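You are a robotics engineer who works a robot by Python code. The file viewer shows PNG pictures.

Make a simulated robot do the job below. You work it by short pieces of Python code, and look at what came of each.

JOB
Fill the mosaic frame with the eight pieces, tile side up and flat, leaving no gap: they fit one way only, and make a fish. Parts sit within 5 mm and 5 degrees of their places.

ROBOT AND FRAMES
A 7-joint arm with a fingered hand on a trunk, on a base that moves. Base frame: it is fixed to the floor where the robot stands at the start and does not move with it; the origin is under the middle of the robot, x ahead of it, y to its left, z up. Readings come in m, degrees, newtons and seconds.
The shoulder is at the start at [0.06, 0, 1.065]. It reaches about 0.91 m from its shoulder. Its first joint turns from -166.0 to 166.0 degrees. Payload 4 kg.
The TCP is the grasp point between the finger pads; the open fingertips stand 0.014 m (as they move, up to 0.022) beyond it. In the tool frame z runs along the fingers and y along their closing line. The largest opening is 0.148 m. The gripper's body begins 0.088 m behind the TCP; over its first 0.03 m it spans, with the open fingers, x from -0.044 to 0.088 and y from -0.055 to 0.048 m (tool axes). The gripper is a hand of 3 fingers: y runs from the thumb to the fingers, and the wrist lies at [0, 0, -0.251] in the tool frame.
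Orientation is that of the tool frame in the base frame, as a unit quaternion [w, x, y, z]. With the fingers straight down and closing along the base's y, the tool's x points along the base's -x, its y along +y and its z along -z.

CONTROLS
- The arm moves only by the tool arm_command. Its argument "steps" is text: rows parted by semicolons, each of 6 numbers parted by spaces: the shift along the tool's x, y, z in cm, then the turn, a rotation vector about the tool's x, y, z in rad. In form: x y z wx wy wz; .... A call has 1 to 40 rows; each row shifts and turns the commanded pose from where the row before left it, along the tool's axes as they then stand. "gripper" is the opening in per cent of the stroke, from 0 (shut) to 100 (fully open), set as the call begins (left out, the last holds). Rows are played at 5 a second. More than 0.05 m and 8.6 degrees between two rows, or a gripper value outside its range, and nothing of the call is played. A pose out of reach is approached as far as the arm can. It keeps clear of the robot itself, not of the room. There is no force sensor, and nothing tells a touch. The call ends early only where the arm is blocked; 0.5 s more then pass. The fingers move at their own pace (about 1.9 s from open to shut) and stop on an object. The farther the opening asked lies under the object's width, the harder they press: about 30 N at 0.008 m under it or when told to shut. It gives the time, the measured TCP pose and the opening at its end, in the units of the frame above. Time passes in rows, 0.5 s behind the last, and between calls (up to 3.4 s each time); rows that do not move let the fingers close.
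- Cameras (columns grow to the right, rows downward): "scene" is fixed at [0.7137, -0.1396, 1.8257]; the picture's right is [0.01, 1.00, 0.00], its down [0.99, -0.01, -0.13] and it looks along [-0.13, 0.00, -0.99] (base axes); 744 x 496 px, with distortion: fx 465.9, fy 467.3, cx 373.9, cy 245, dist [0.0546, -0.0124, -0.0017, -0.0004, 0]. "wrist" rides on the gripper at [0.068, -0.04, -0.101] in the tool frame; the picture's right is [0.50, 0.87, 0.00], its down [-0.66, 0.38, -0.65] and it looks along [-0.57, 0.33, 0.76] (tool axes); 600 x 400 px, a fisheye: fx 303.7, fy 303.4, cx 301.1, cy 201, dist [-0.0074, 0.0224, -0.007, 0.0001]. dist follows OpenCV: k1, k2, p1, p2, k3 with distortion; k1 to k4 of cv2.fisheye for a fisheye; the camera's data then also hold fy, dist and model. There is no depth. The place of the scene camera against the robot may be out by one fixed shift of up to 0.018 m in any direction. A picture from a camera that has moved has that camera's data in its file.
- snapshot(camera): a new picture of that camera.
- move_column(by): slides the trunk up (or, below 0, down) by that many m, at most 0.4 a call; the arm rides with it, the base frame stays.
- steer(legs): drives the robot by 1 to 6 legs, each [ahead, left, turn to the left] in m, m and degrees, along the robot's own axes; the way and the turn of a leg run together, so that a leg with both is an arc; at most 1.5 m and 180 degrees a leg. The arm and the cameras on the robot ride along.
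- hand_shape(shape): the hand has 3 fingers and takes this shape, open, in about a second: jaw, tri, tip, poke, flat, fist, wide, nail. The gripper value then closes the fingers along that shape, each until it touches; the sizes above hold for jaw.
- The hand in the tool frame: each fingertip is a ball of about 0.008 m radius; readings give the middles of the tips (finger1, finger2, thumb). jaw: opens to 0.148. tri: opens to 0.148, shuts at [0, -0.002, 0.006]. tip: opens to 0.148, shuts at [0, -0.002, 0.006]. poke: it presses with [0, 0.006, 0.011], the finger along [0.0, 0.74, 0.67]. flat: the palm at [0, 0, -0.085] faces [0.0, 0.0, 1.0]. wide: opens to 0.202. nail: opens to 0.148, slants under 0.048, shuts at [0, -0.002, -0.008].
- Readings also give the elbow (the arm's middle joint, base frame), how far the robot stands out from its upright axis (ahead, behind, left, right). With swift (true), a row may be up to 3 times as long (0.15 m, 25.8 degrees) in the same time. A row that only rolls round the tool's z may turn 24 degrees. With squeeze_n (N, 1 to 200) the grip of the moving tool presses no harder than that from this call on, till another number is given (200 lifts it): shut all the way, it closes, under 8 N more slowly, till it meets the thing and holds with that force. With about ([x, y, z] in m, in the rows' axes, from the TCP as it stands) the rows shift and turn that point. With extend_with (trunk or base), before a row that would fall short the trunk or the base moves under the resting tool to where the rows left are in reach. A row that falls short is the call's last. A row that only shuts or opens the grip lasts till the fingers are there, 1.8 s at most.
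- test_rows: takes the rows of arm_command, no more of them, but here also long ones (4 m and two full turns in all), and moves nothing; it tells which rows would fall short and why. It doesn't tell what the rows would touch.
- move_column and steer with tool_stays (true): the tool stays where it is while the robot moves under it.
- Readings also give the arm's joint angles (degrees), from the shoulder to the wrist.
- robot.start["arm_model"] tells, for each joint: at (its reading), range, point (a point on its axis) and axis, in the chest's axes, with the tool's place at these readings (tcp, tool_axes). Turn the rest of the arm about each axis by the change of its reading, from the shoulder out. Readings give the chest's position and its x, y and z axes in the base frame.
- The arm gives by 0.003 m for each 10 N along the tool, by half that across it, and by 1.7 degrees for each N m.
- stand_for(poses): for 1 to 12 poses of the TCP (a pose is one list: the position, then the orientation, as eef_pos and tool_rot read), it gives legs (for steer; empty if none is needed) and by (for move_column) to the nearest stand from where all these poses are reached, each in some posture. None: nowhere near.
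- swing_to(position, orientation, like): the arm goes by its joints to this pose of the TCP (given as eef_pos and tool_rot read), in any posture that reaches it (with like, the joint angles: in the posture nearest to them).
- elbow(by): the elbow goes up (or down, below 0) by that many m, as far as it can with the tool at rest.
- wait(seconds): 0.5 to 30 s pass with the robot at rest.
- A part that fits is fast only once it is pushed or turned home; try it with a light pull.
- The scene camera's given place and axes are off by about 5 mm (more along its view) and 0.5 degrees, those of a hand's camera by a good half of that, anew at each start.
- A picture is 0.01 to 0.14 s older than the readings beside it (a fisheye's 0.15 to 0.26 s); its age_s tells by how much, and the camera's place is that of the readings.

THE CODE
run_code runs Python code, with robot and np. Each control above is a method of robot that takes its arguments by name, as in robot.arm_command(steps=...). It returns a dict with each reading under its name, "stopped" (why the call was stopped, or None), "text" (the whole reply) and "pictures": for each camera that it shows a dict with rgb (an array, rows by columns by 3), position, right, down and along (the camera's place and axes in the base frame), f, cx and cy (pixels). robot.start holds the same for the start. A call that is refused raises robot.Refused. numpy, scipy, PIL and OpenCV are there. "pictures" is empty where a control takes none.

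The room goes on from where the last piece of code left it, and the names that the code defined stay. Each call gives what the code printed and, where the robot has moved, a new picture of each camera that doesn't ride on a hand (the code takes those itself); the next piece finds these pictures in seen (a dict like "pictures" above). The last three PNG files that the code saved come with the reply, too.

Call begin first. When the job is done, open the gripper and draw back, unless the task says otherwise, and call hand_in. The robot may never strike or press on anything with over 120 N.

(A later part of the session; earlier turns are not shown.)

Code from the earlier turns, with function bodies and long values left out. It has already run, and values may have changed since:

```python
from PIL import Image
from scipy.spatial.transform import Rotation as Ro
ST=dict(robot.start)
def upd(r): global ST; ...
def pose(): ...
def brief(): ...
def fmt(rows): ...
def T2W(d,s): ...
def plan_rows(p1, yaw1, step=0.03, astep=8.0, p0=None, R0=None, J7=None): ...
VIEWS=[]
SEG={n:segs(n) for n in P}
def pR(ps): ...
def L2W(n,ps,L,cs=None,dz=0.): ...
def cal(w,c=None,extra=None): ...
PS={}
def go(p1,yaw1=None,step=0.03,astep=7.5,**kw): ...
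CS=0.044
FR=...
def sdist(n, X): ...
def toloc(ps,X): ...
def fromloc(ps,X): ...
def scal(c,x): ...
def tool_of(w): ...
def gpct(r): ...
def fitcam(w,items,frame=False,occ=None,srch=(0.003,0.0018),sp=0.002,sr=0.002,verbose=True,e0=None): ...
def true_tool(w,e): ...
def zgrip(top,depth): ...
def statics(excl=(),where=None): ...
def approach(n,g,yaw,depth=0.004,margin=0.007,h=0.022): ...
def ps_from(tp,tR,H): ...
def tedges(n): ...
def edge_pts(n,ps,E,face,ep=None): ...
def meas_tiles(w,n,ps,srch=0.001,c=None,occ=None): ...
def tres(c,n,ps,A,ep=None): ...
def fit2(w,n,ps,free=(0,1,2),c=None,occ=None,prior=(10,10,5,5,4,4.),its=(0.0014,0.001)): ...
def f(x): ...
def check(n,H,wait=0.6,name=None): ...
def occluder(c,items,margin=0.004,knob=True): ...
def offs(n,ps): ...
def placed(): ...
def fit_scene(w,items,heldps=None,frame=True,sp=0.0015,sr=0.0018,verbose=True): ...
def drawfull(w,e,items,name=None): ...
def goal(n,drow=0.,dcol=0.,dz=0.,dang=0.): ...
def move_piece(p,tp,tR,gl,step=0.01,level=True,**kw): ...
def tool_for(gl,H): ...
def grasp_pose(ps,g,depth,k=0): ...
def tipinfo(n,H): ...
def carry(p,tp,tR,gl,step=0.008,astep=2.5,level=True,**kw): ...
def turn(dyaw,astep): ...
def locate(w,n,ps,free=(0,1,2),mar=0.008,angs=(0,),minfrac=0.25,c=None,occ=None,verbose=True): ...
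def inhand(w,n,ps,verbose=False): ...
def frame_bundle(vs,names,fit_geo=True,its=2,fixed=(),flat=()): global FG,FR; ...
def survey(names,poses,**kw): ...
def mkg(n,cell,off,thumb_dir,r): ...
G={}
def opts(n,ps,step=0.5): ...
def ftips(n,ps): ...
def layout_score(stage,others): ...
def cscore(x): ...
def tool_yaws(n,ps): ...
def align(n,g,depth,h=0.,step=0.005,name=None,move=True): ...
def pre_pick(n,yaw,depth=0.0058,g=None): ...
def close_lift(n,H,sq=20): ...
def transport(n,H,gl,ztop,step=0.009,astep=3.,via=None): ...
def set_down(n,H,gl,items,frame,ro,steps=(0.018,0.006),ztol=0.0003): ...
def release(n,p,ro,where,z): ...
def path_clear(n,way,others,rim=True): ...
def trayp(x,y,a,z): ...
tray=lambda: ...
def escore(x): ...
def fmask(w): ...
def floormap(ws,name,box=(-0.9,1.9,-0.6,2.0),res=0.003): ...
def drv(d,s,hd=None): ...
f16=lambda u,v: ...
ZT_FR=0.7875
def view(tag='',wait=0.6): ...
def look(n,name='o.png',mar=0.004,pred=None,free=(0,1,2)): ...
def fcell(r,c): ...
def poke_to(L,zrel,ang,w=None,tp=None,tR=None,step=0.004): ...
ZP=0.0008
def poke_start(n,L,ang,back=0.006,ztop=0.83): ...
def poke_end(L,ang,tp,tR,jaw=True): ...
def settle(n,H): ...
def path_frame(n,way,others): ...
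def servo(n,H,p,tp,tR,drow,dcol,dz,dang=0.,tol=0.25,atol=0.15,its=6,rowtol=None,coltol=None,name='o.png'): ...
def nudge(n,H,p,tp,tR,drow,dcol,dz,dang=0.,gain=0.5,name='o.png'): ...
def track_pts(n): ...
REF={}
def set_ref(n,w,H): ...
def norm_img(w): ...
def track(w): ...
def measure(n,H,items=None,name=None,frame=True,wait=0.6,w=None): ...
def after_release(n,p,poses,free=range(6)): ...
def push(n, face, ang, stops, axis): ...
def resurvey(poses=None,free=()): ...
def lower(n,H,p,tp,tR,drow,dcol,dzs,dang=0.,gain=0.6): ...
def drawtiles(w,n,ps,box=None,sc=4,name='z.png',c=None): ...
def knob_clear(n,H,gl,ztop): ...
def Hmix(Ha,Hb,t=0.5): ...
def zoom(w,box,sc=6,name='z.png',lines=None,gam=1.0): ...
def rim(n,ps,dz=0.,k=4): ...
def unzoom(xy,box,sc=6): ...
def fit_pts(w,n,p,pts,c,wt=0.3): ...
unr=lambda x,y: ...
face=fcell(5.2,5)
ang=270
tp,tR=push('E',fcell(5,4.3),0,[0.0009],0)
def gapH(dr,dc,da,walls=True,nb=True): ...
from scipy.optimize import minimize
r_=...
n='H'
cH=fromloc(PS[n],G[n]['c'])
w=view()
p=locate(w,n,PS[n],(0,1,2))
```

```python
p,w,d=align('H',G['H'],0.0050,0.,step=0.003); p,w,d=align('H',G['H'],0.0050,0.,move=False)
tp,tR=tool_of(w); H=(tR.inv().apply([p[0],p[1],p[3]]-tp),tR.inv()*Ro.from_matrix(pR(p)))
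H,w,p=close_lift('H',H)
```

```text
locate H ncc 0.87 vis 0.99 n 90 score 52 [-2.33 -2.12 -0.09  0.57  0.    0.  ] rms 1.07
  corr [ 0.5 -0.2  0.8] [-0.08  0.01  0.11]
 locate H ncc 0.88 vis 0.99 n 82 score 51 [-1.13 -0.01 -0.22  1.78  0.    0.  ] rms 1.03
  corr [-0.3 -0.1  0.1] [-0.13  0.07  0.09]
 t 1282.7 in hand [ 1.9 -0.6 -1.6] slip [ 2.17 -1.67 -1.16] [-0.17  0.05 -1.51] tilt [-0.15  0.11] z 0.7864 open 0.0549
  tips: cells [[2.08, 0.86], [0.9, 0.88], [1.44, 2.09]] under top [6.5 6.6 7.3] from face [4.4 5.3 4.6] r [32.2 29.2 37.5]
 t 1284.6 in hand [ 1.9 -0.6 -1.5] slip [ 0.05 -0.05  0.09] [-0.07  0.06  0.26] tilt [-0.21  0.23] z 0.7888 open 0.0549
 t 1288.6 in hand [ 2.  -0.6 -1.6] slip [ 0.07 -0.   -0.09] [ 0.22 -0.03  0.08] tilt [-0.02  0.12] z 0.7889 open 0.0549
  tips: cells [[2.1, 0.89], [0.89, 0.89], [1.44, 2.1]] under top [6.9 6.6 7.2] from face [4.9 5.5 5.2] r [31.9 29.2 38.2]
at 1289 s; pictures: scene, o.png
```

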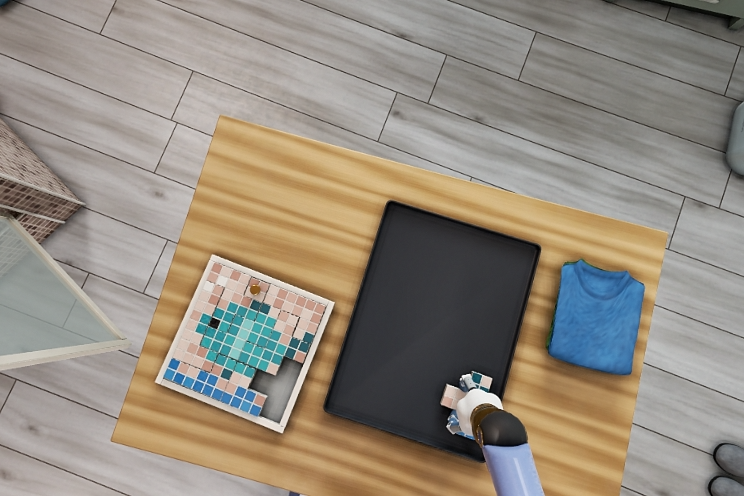

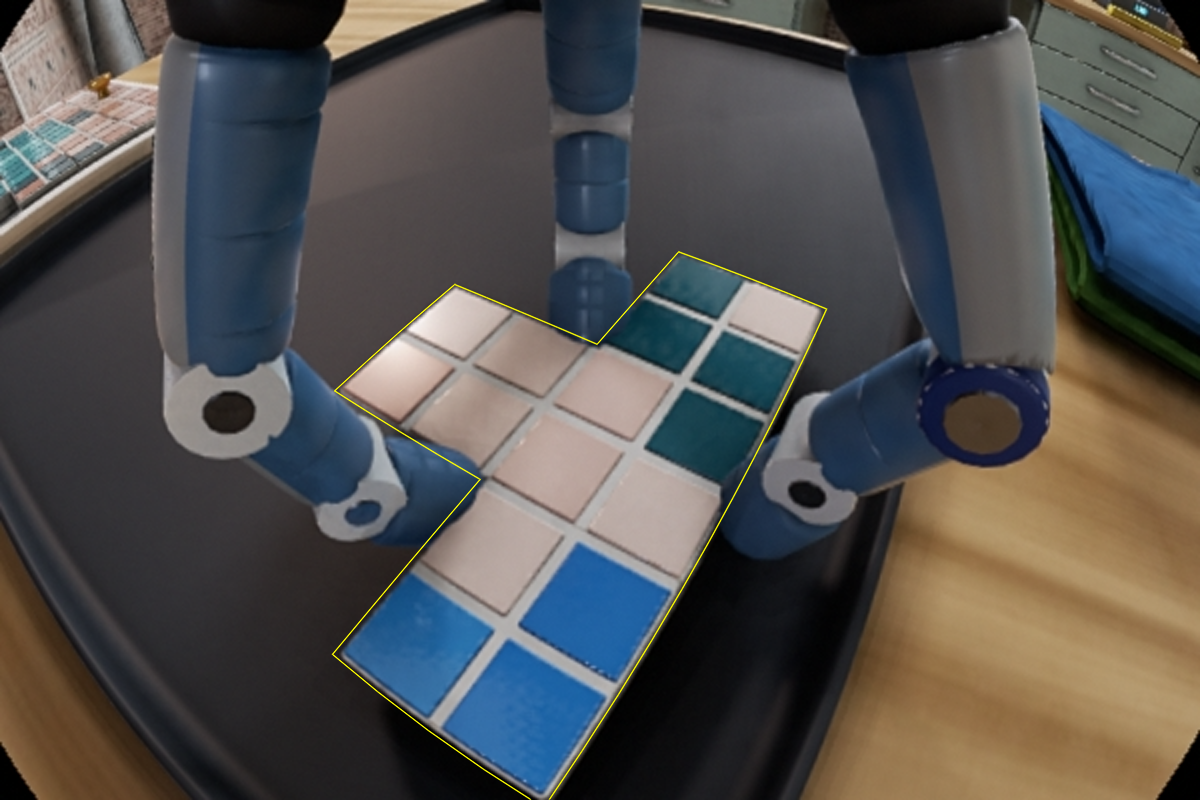

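```python
H,w,p=settle('H',H); H,w,p=check('H',H,wait=2); set_ref('H',w,H)
glH=goal('H',-0.0008,-0.0006)
t_,m_=knob_clear('H',H,glH,0.815); print(t_,m_); assert m_>0.04
transport('H',H,glH,0.815)
H,w,p,tp,tR=measure('H',H,name='o.png')
H0=REF['H']
for st in (ps_from(*tool_of(w),H0),ps_from(*tool_of(w),H)):
    q,A_,sd=fit2(w,'H',st,range(6),its=(0.001,0.001)); tp_,tR_=tool_of(w); Hq=(tR_.inv().apply([q[0],q[1],q[3]]-tp_),tR_.inv()*Ro.from_matrix(pR(q)))
    r_=tres(cal(w),'H',q,A_); print(len(A_),'rms',np.sqrt(np.mean(r_**2)).round(2),((Hq[0]-H0[0])*1000).round(2),np.degrees((H0[1].inv()*Hq[1]).as_rotvec()).round(2)); tipinfo('H',Hq)
drawtiles(w,'H',q,(300,220,870,800),sc=4)
```

```text
t 1291.1 in hand [ 2.5 -0.7 -1.5] slip [ 0.49 -0.04  0.11] [0.1  0.35 0.7 ] tilt [0.19 0.42] z 0.7888 open 0.0548
 t 1293.1 in hand [ 2.3 -0.5 -1.6] slip [-0.19  0.19 -0.09] [ 0.55 -0.19 -0.46] tilt [0.65 0.06] z 0.7889 open 0.055
-2.3720362850983974 0.15497858388800315
 rows 46 turn -2.4
t 1304.8 p [ 0.8935 -0.3323  0.8144] yaw 159.38 z-axis [ 0.003  0.004 -1.   ] open 0.0546 J [-13.7, 51.4, 33.1, 96.5, -38.0, 44.1, -20.3] base [1.4107, -0.1696, 164.0] chest [1.409, -0.1713, 1.0927]
 scene {'B': 24, 'C': 28, 'E': 21, 'F': 34, 'G': 31} frame 25 e [-0.3 -1.1  0.2 -2.   1.1 -0.5] rms 0.84 sd [0.17 0.2  0.1 ]
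 t 1305.4 H off [ 0.87  0.24  0.1  28.03  0.42 -0.07] slip [-0.2  -0.44  0.38] [-0.05 -0.2  -0.36] ncc 0.97
73 rms 0.86 [-0.46 -0.29  0.74] [-0.19 -0.12 -0.35]
  tips: cells [[2.1, 0.88], [0.9, 0.9], [1.44, 2.1]] under top [5.3 7.  6.7] from face [5.2 5.1 5. ] r [32.3 28.6 38.2]
75 rms 1.07 [-0.38 -0.35  0.61] [-0.12 -0.2  -0.34]
  tips: cells [[2.1, 0.88], [0.9, 0.9], [1.44, 2.1]] under top [5.4 7.1 6.9] from face [5.1 5.2 5. ] r [32.3 28.6 38.2]
at 1305 s; pictures: scene, o.png, z.png
```

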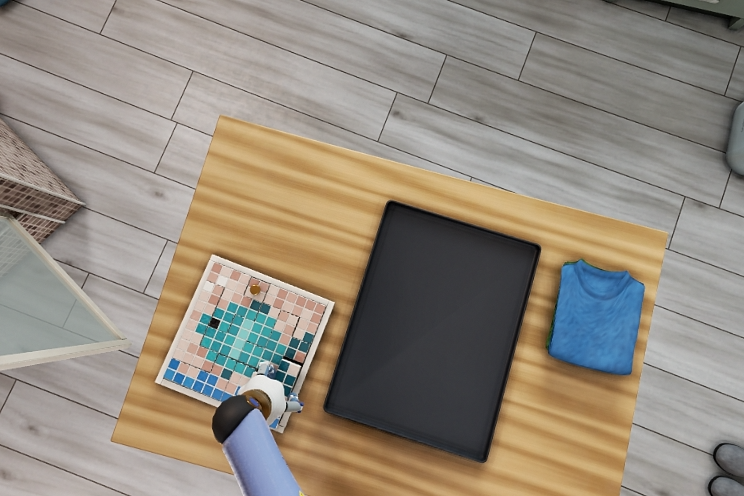

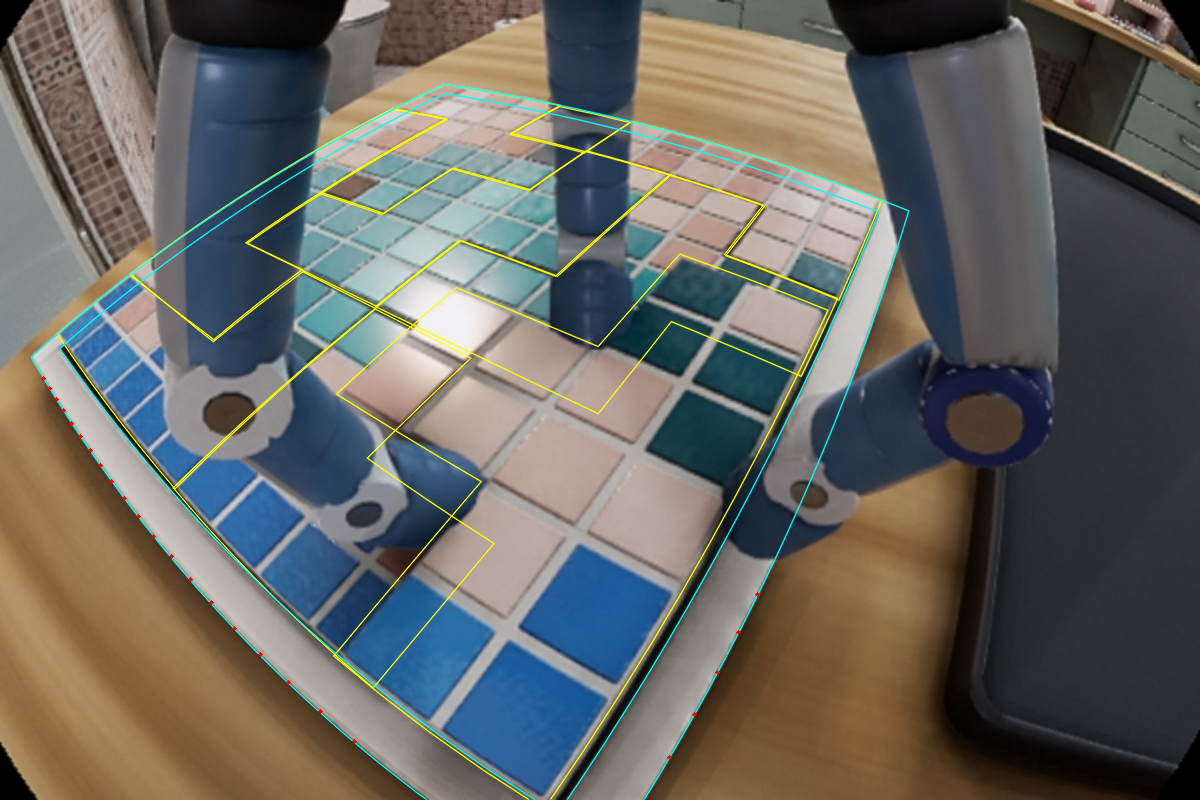

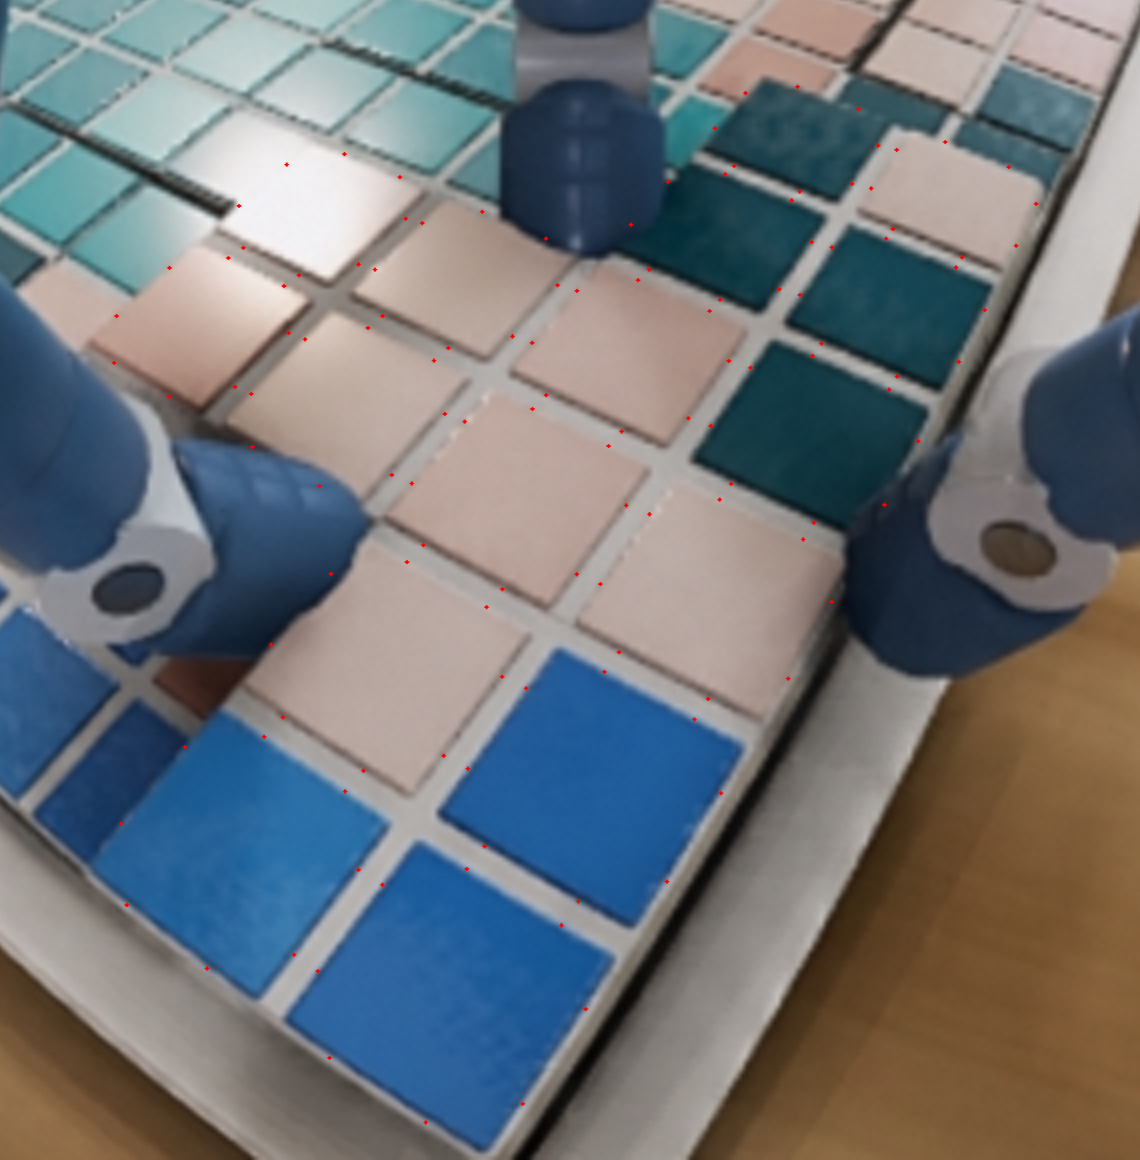

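```python
H=Hq; set_ref('H',w,H); H,w,p,tp,tR=measure('H',H,w=w)
carry(p,tp,tR,goal('H',-0.0008,-0.0006,0.019),step=0.003,level=True)
H,w,p,tp,tR=measure('H',H,name='o.png')
H,p,tp,tR=servo('H',H,p,tp,tR,-0.0008,-0.0006,0.017,0.0,rowtol=0.4,coltol=0.4,atol=0.3,its=5)
H,p,tp,tR=lower('H',H,p,tp,tR,-0.0009,-0.0007,(0.0133,))
o=offs('H',p); print({k:round(float(v),2) for k,v in gapH(*o[:3]).items()},'tips over tiles mm',(tp[2]-0.0127-ZT_FR)*1000, ST['fingertips'])
```

```text
scene {'B': 23, 'C': 29, 'E': 21, 'F': 34, 'G': 31} frame 25 e [-0.4 -1.1  0.2 -1.9  1.1 -0.5] rms 0.83 sd [0.17 0.2  0.1 ]
 t 1305.4 H off [ 0.7   0.15  0.12 27.8   0.35 -0.04] slip [-0.  0.  0.] [0. 0. 0.] ncc 1.00
 scene {'B': 30, 'C': 27, 'E': 24, 'F': 31, 'G': 29} frame 20 e [ 0.1 -0.7  0.3 -4.2 -0.  -0.5] rms 0.87 sd [0.16 0.2  0.12]
 t 1306.8 H off [-0.52 -0.89  0.05 18.96 -0.1   0.45] slip [ 0.01 -0.   -0.02] [-0.03 -0.02 -0.  ] ncc 1.00
 scene {'B': 38, 'C': 22, 'E': 23, 'F': 33, 'G': 28} frame 21 e [-0.8 -0.1 -0.1 -3.6 -1.1 -0. ] rms 0.92 sd [0.16 0.2  0.12]
 t 1308.2 H off [-1.11 -0.23  0.05 16.71 -0.01  0.42] slip [ 0. -0. -0.] [ 0.01 -0.01 -0.  ] ncc 1.00
 scene {'B': 37, 'C': 26, 'E': 22, 'F': 34, 'G': 28} frame 20 e [ 0.3 -1.   0.3 -2.1 -2.1 -0.4] rms 0.90 sd [0.16 0.21 0.13]
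 t 1309.5 H off [-0.51 -0.12  0.07 13.57 -0.04  0.42] slip [-0.  0.  0.] [-0.  0. -0.] ncc 1.00
{'B': 2.87, 'E': 2.31, 'wr': 1.9, 'wc': 1.44} tips over tiles mm -0.08972664303186217 [[0.028, 0.0161, 0.0046], [-0.0249, 0.0141, 0.0062], [-0.0001, -0.0382, 0.0057]]
at 1310 s; pictures: scene, o.png
```

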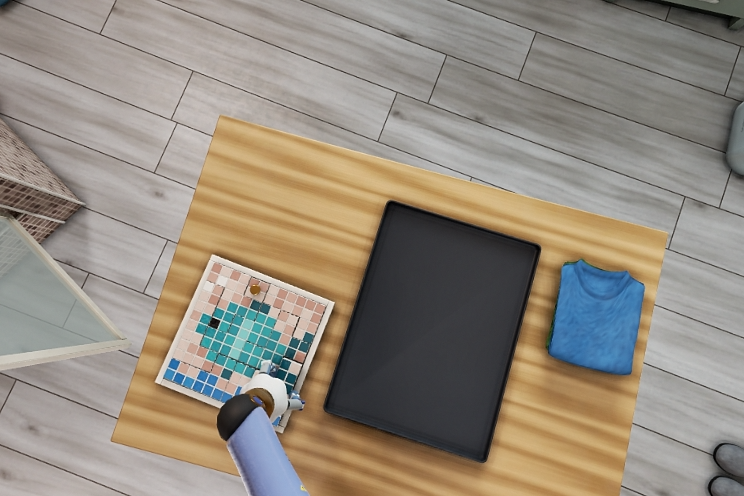

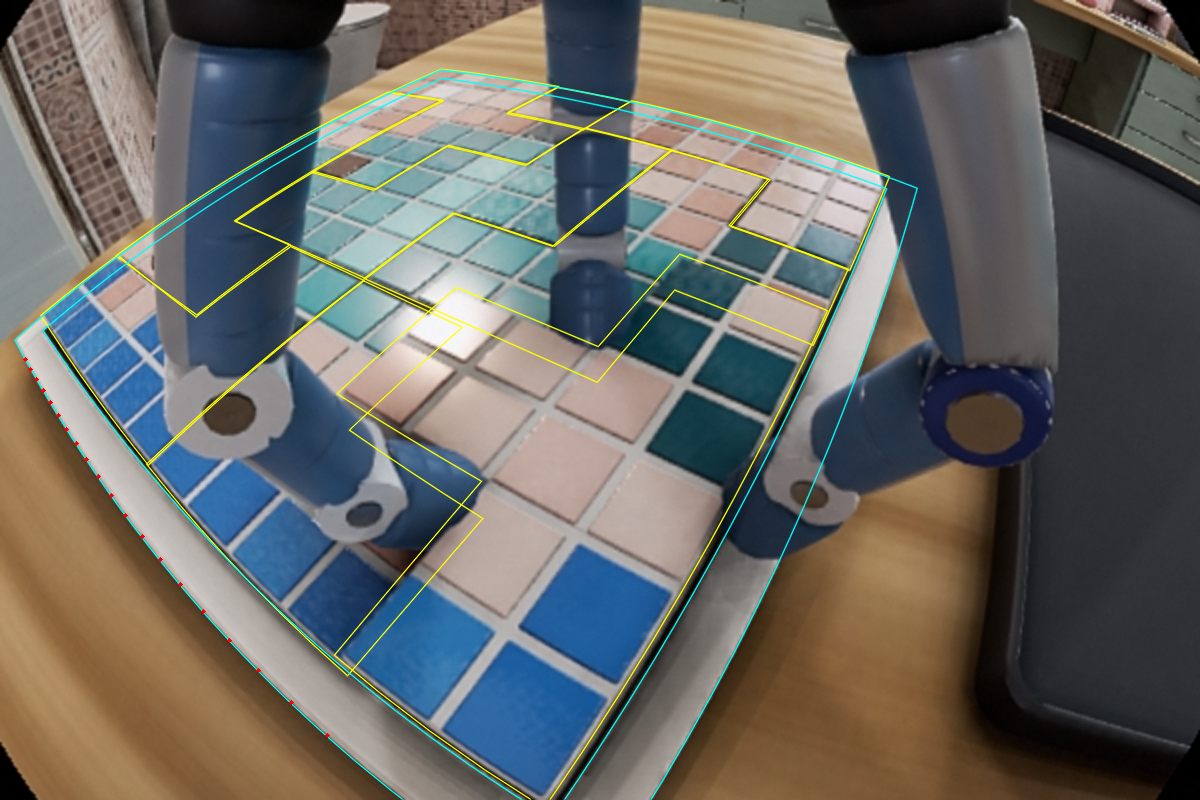

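```python
H,p,tp,tR=nudge('H',H,p,tp,tR,-0.0011,-0.0009,0.0131,0.,gain=1.0)
o=offs('H',p); print({k:round(float(v),2) for k,v in gapH(*o[:3]).items()},'tips over tiles mm',(tp[2]-0.0127-ZT_FR)*1000, ST['fingertips'])
```

```text
scene {'A': 1, 'B': 36, 'C': 19, 'E': 23, 'F': 34, 'G': 32} frame 24 e [-0.1 -1.5  0.2 -3.9 -1.4 -2.2] rms 0.91 sd [0.15 0.2  0.1 ]
 t 1310.8 H off [-1.4  -1.81 -0.54 13.2  -0.06  0.44] slip [-0.01 -0.02  0.02] [-0.06  0.04 -0.08] ncc 1.00
{'B': 1.52, 'E': 1.4, 'wr': 2.5, 'wc': 2.6} tips over tiles mm -0.4460302714117681 [[0.028, 0.0161, 0.0046], [-0.0249, 0.0141, 0.0062], [-0.0001, -0.0382, 0.0057]]
at 1311 s; pictures: scene, o.png
```

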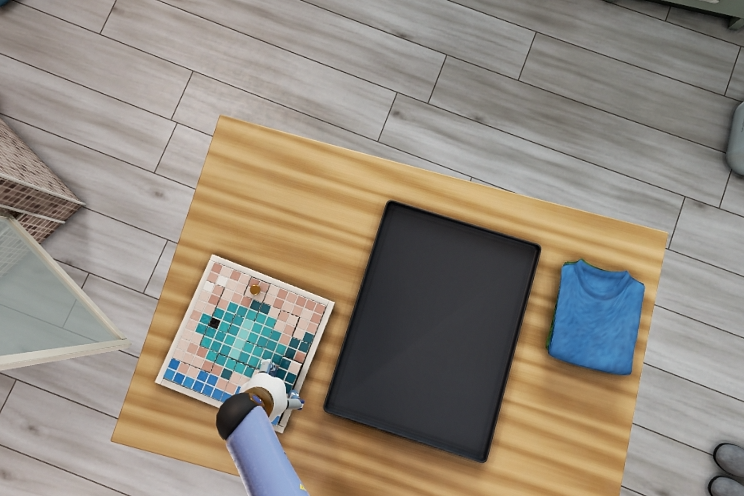

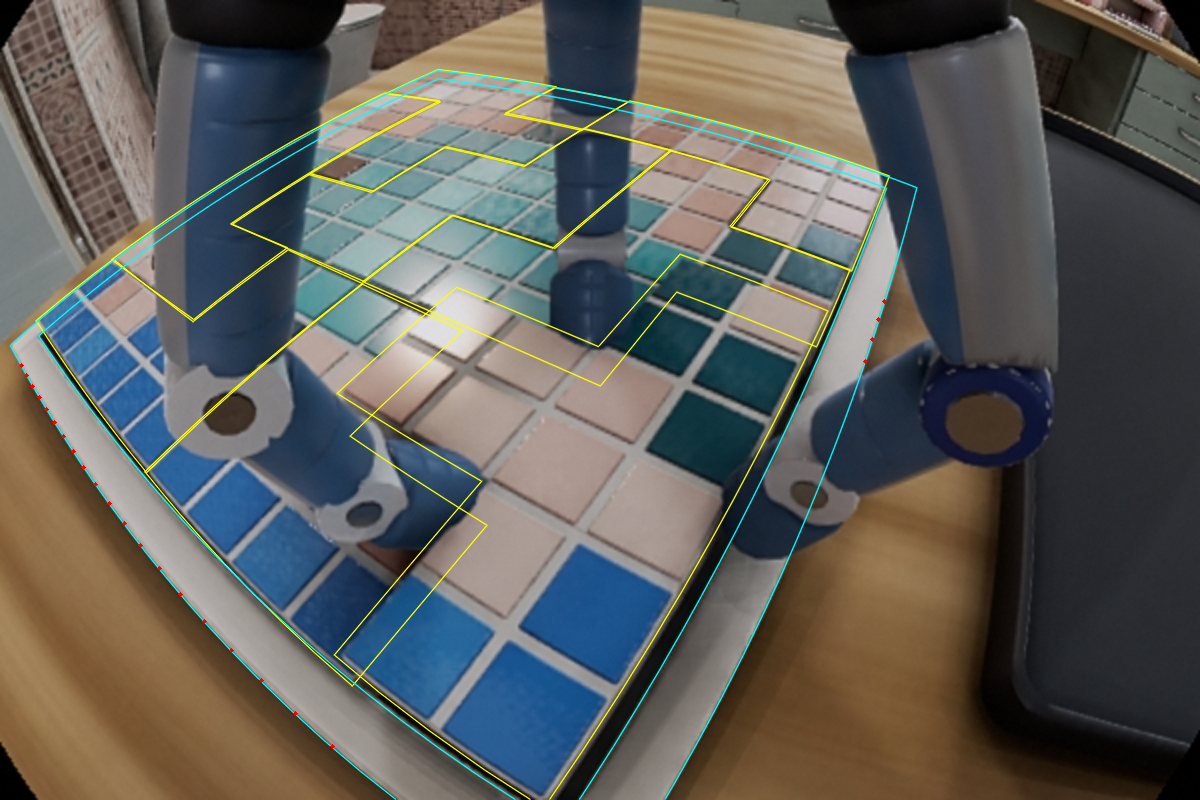

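```python
release('H',p,0.044,'frame',ZT_FR); REF.clear()
vs=after_release('H',p,[([0.06,0.07],0.85,135)])
```

```text
t 1316.4 H [-1.63 -1.65 -0.99 -0.04  0.2  -0.22] n 84 tool row,col,z [61.9 69.3] 62.7
at 1316 s; pictures: scene, o.png
```

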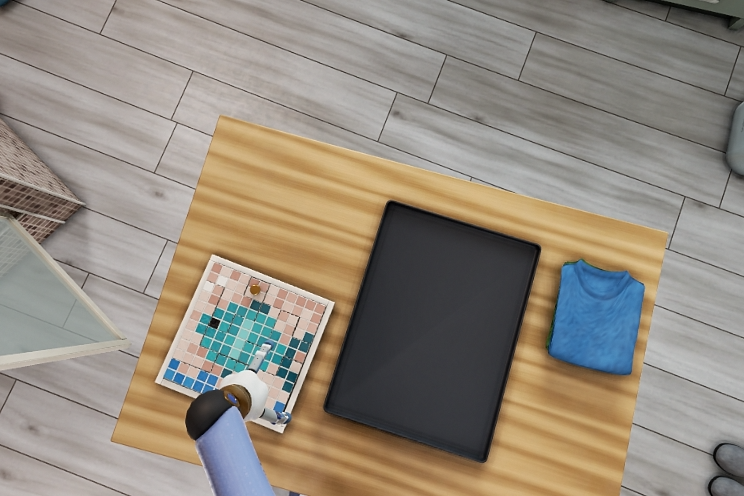

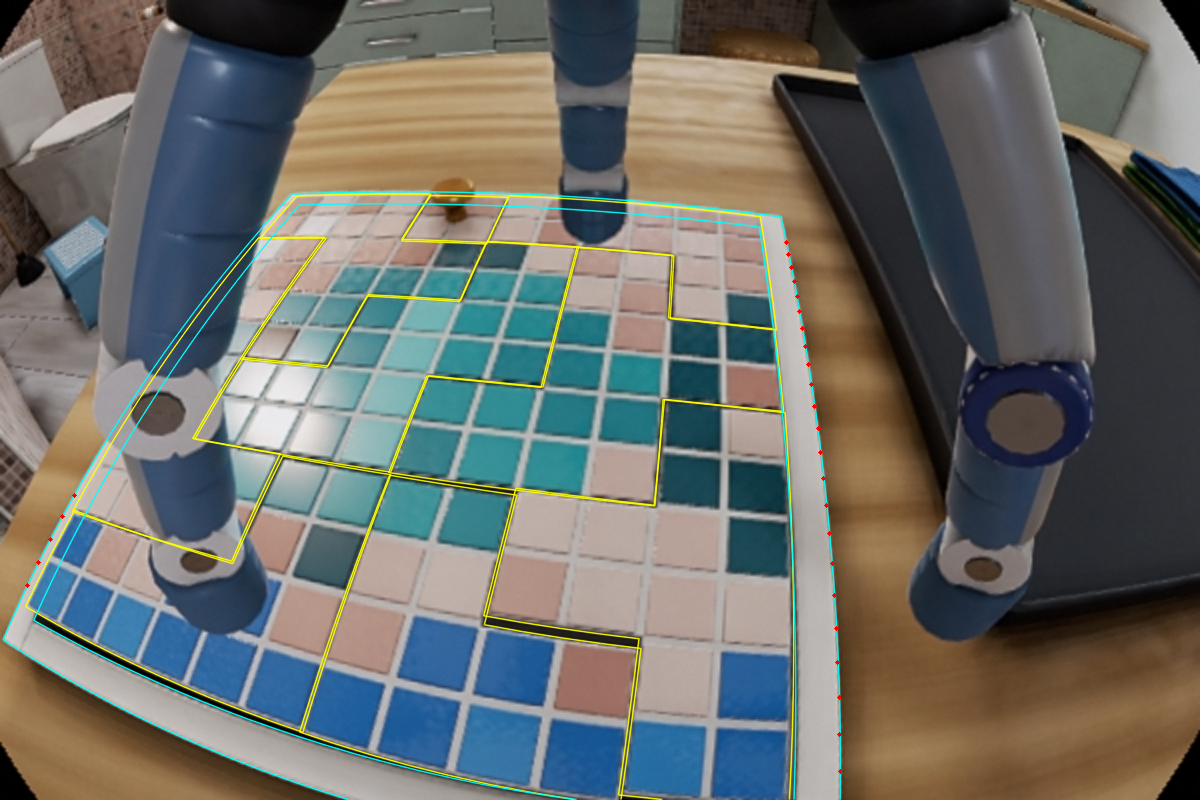

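```python
for k in 'AH': PS[k]=np.r_[PS[k][:3],ZT_FR,0,0]
PS['A']=goal('A',-0.0019,-0.0006,0,0.2)
vs=resurvey([([0.05,0.05],0.86,205),([0.0,0.0],0.89,128),([0.06,-0.05],0.86,128),([-0.03,-0.07],0.865,128),([-0.04,0.06],0.865,110),([0.04,0.03],0.86,45),([0.0,-0.05],0.865,60)],free=tuple('ABCDEFGH'))
Image.fromarray(np.rot90(VIEWS[vs[1]]['rgb'],2)).resize((1200,800),Image.LANCZOS).save('z.png')
```

```text
OFF TARGET [ 0.0206 -0.0036 -0.0019] -0.1 ['out of reach, approached as far as the arm can: row 4 (row 4: the arm is stretched; short by 0.021 m and 0.0 degrees)']
FR [  0.7953  -0.401  -21.7594] {'hi': 0.1324, 'ho': 0.1458, 'zw': 0.7815} rms 0.82 [33, 46, 30, 47, 44, 42, 26]
  A n 425 off [-1.64 -0.37  0.3   0.11 -0.1  -0.05]
  B n 754 off [-1.38 -0.81 -0.06 -0.13 -0.26  0.06]
  C n 857 off [-1.59 -0.15  0.02  0.02 -0.16  0.22]
  D n 556 off [-0.65 -0.4   0.01  0.05 -0.23 -0.11]
  E n 337 off [ 0.08 -1.26 -0.79  0.04 -0.1   0.43]
  F n 326 off [-0.89  0.05 -0.28 -0.13 -0.29 -0.53]
  G n 332 off [-1.49 -0.48 -0.7   0.12 -0.19  0.21]
  H n 383 off [-1.44 -1.38 -0.82  0.04 -0.82  0.37]
  # n 50 off [ 0.28  0.06  0.14  0.07 -0.   -0.01]
at 1333 s; pictures: scene, o.png, z.png
```

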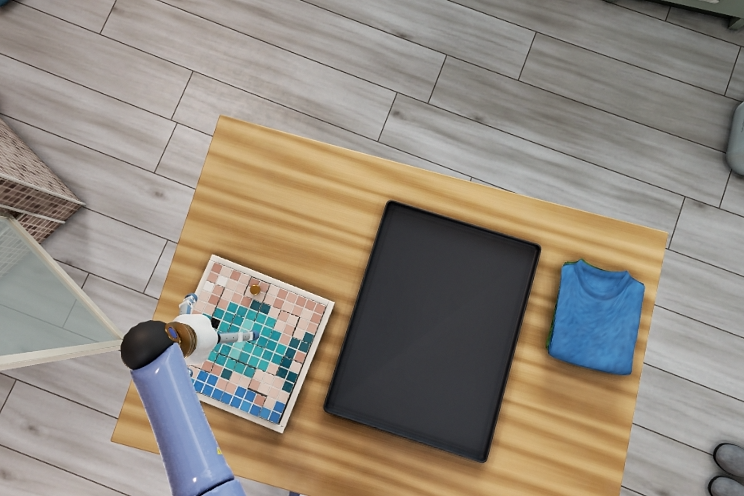

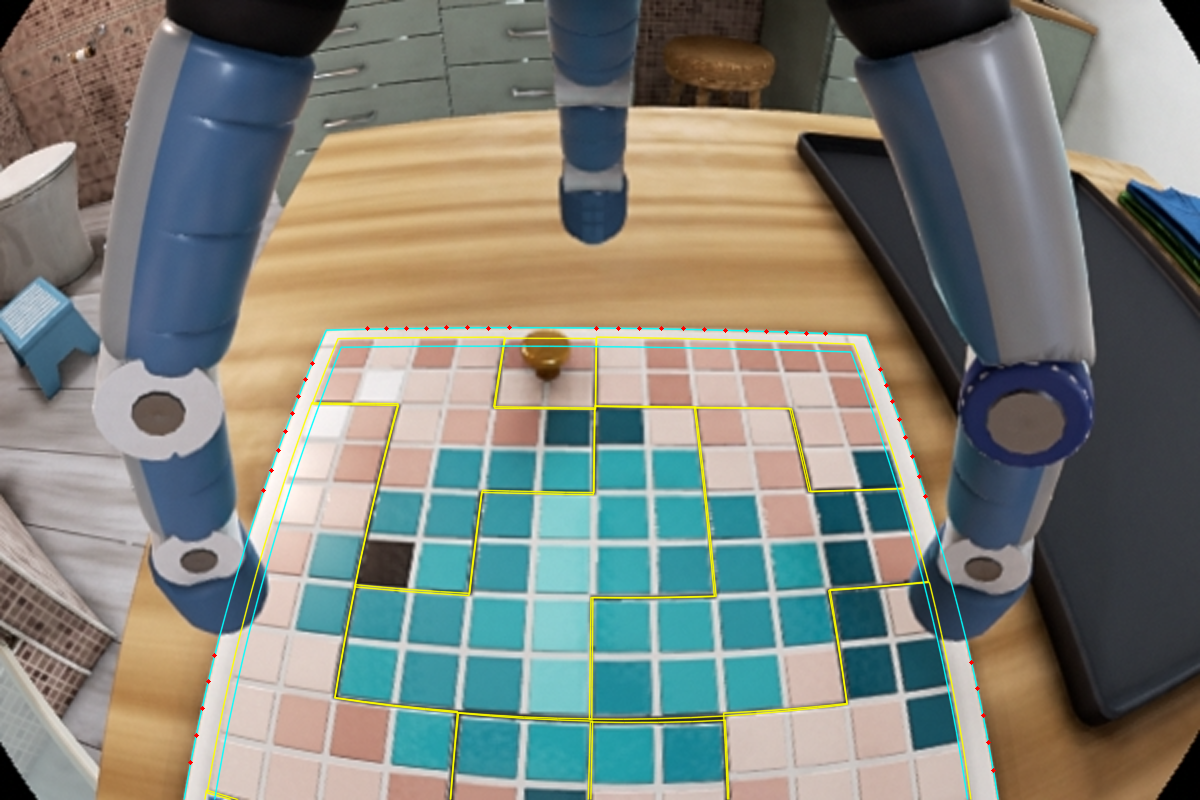

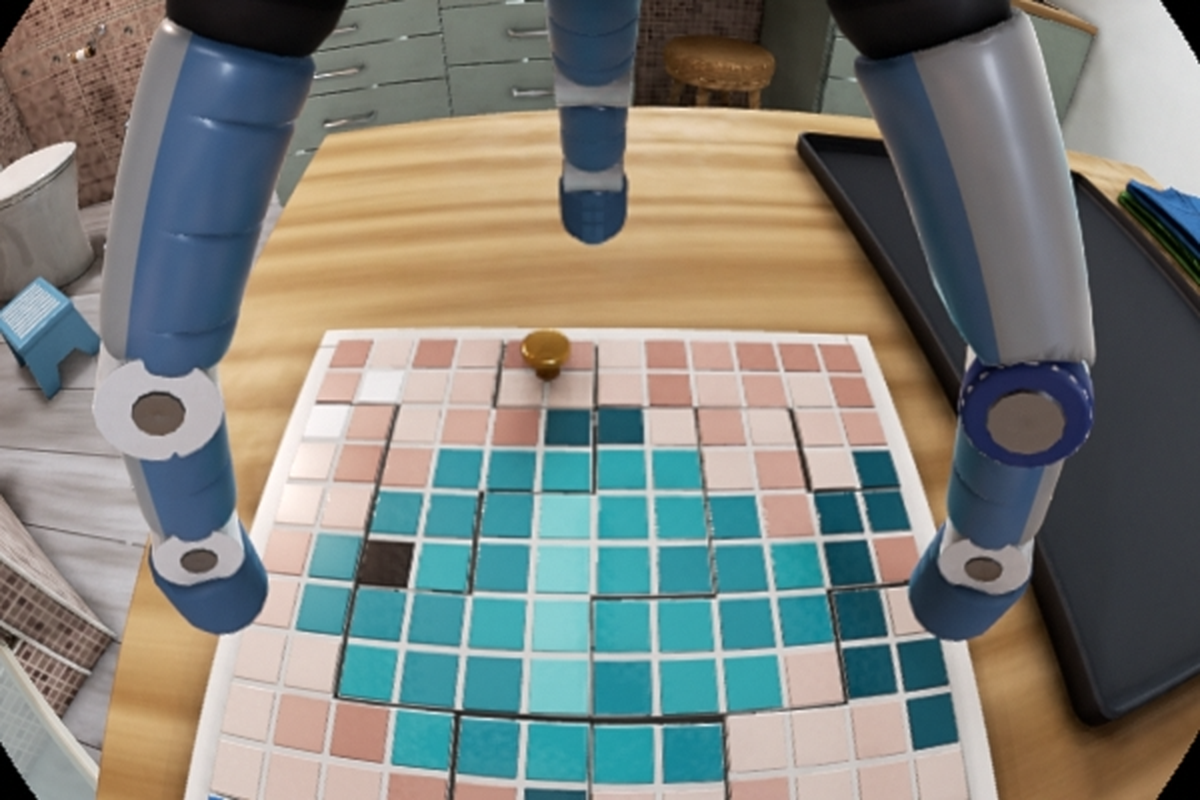

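```python
p0=pose()[0]; go([p0[0]+0.03,p0[1]+0.01,0.95],gripper=100)
go([*T2W(0.60,0.12),1.00],100,gripper=100); upd(robot.wait(seconds=2)); brief()
r=robot.snapshot(camera='scene'); im=r['pictures']['scene']['rgb']; im0=robot.start['pictures']['scene']['rgb']
Image.fromarray(im[235:450,135:355]).resize((1100,1075),Image.LANCZOS).save('z.png')
Image.fromarray(np.vstack([im0,im])).save('s.png')
```

```text
t 1338.6 p [ 0.9943 -0.1513  1.001 ] yaw 100.14 z-axis [ 0.004 -0.001 -1.   ] open 0.1469 J [7.9, 8.5, 25.2, 120.3, -4.6, 52.3, -6.0] base [1.4106, -0.1696, 164.0] chest [1.4099, -0.1709, 1.093]
at 1339 s; pictures: scene, z.png, s.png
```

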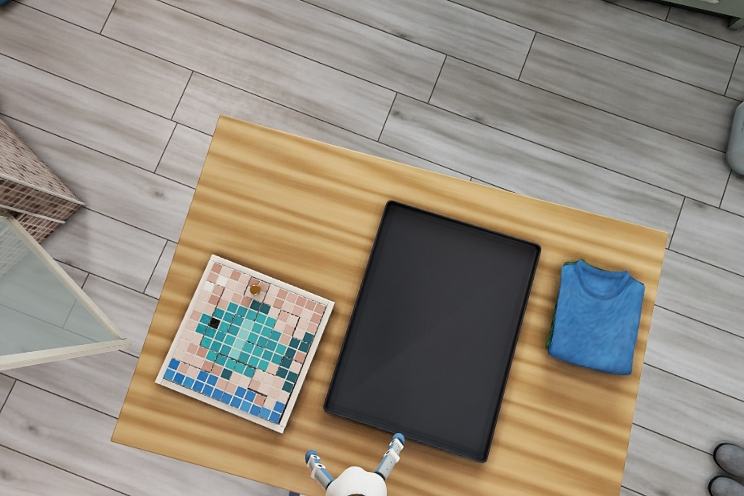

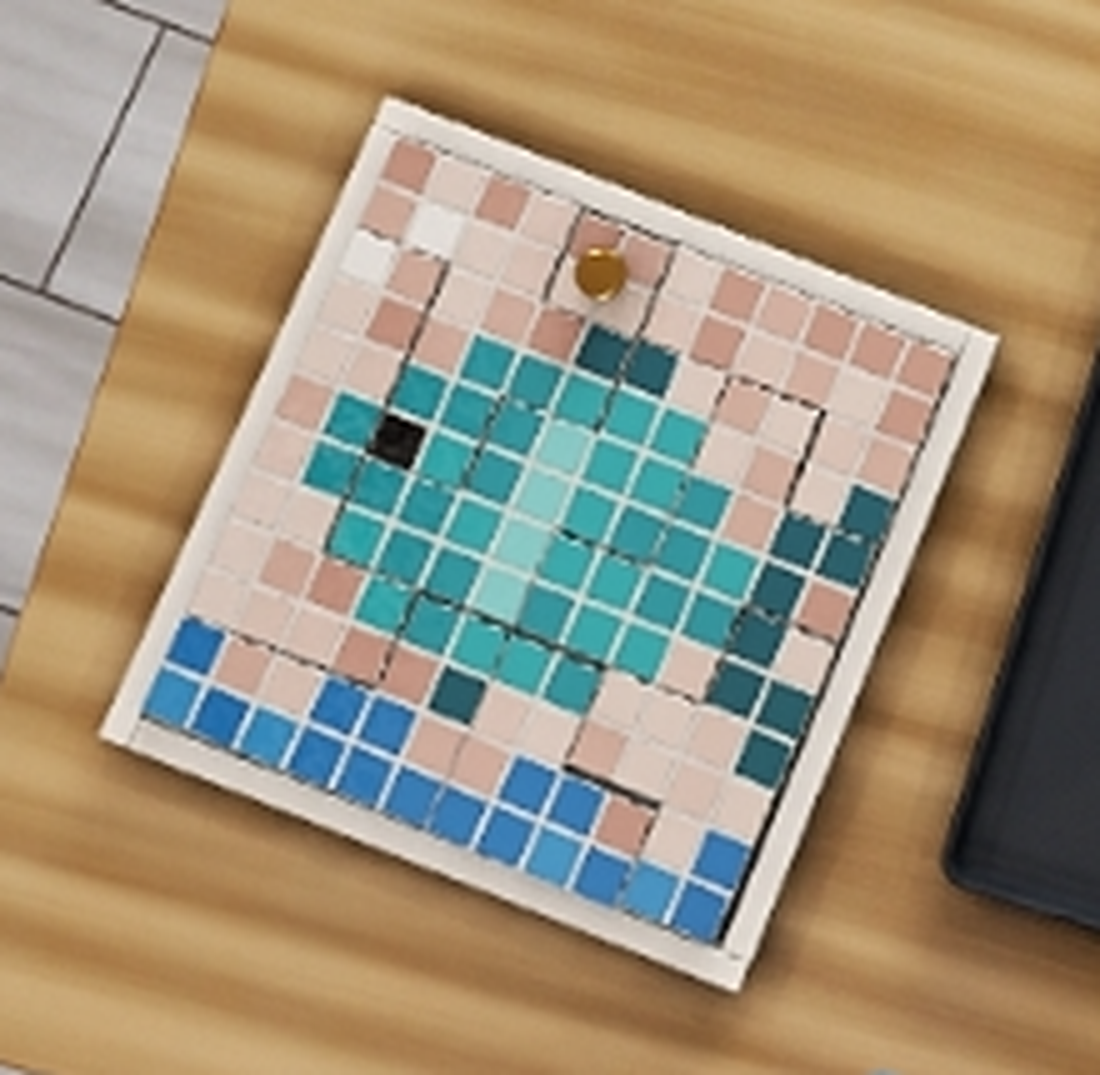

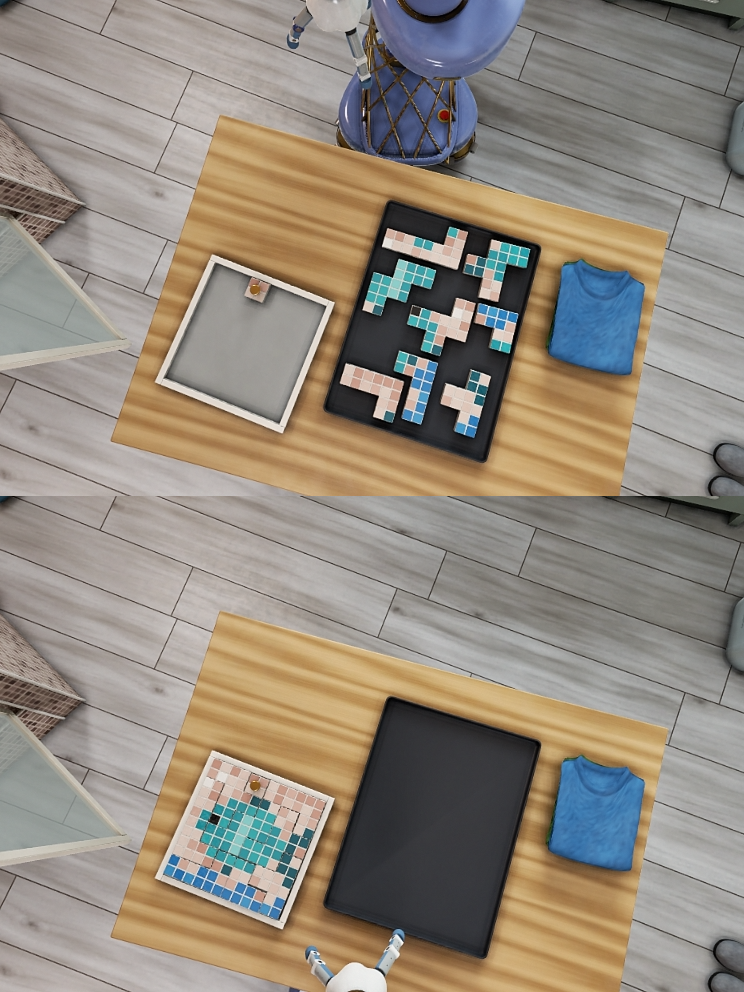

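Request:
hand_in()

```text
Handed in.
```

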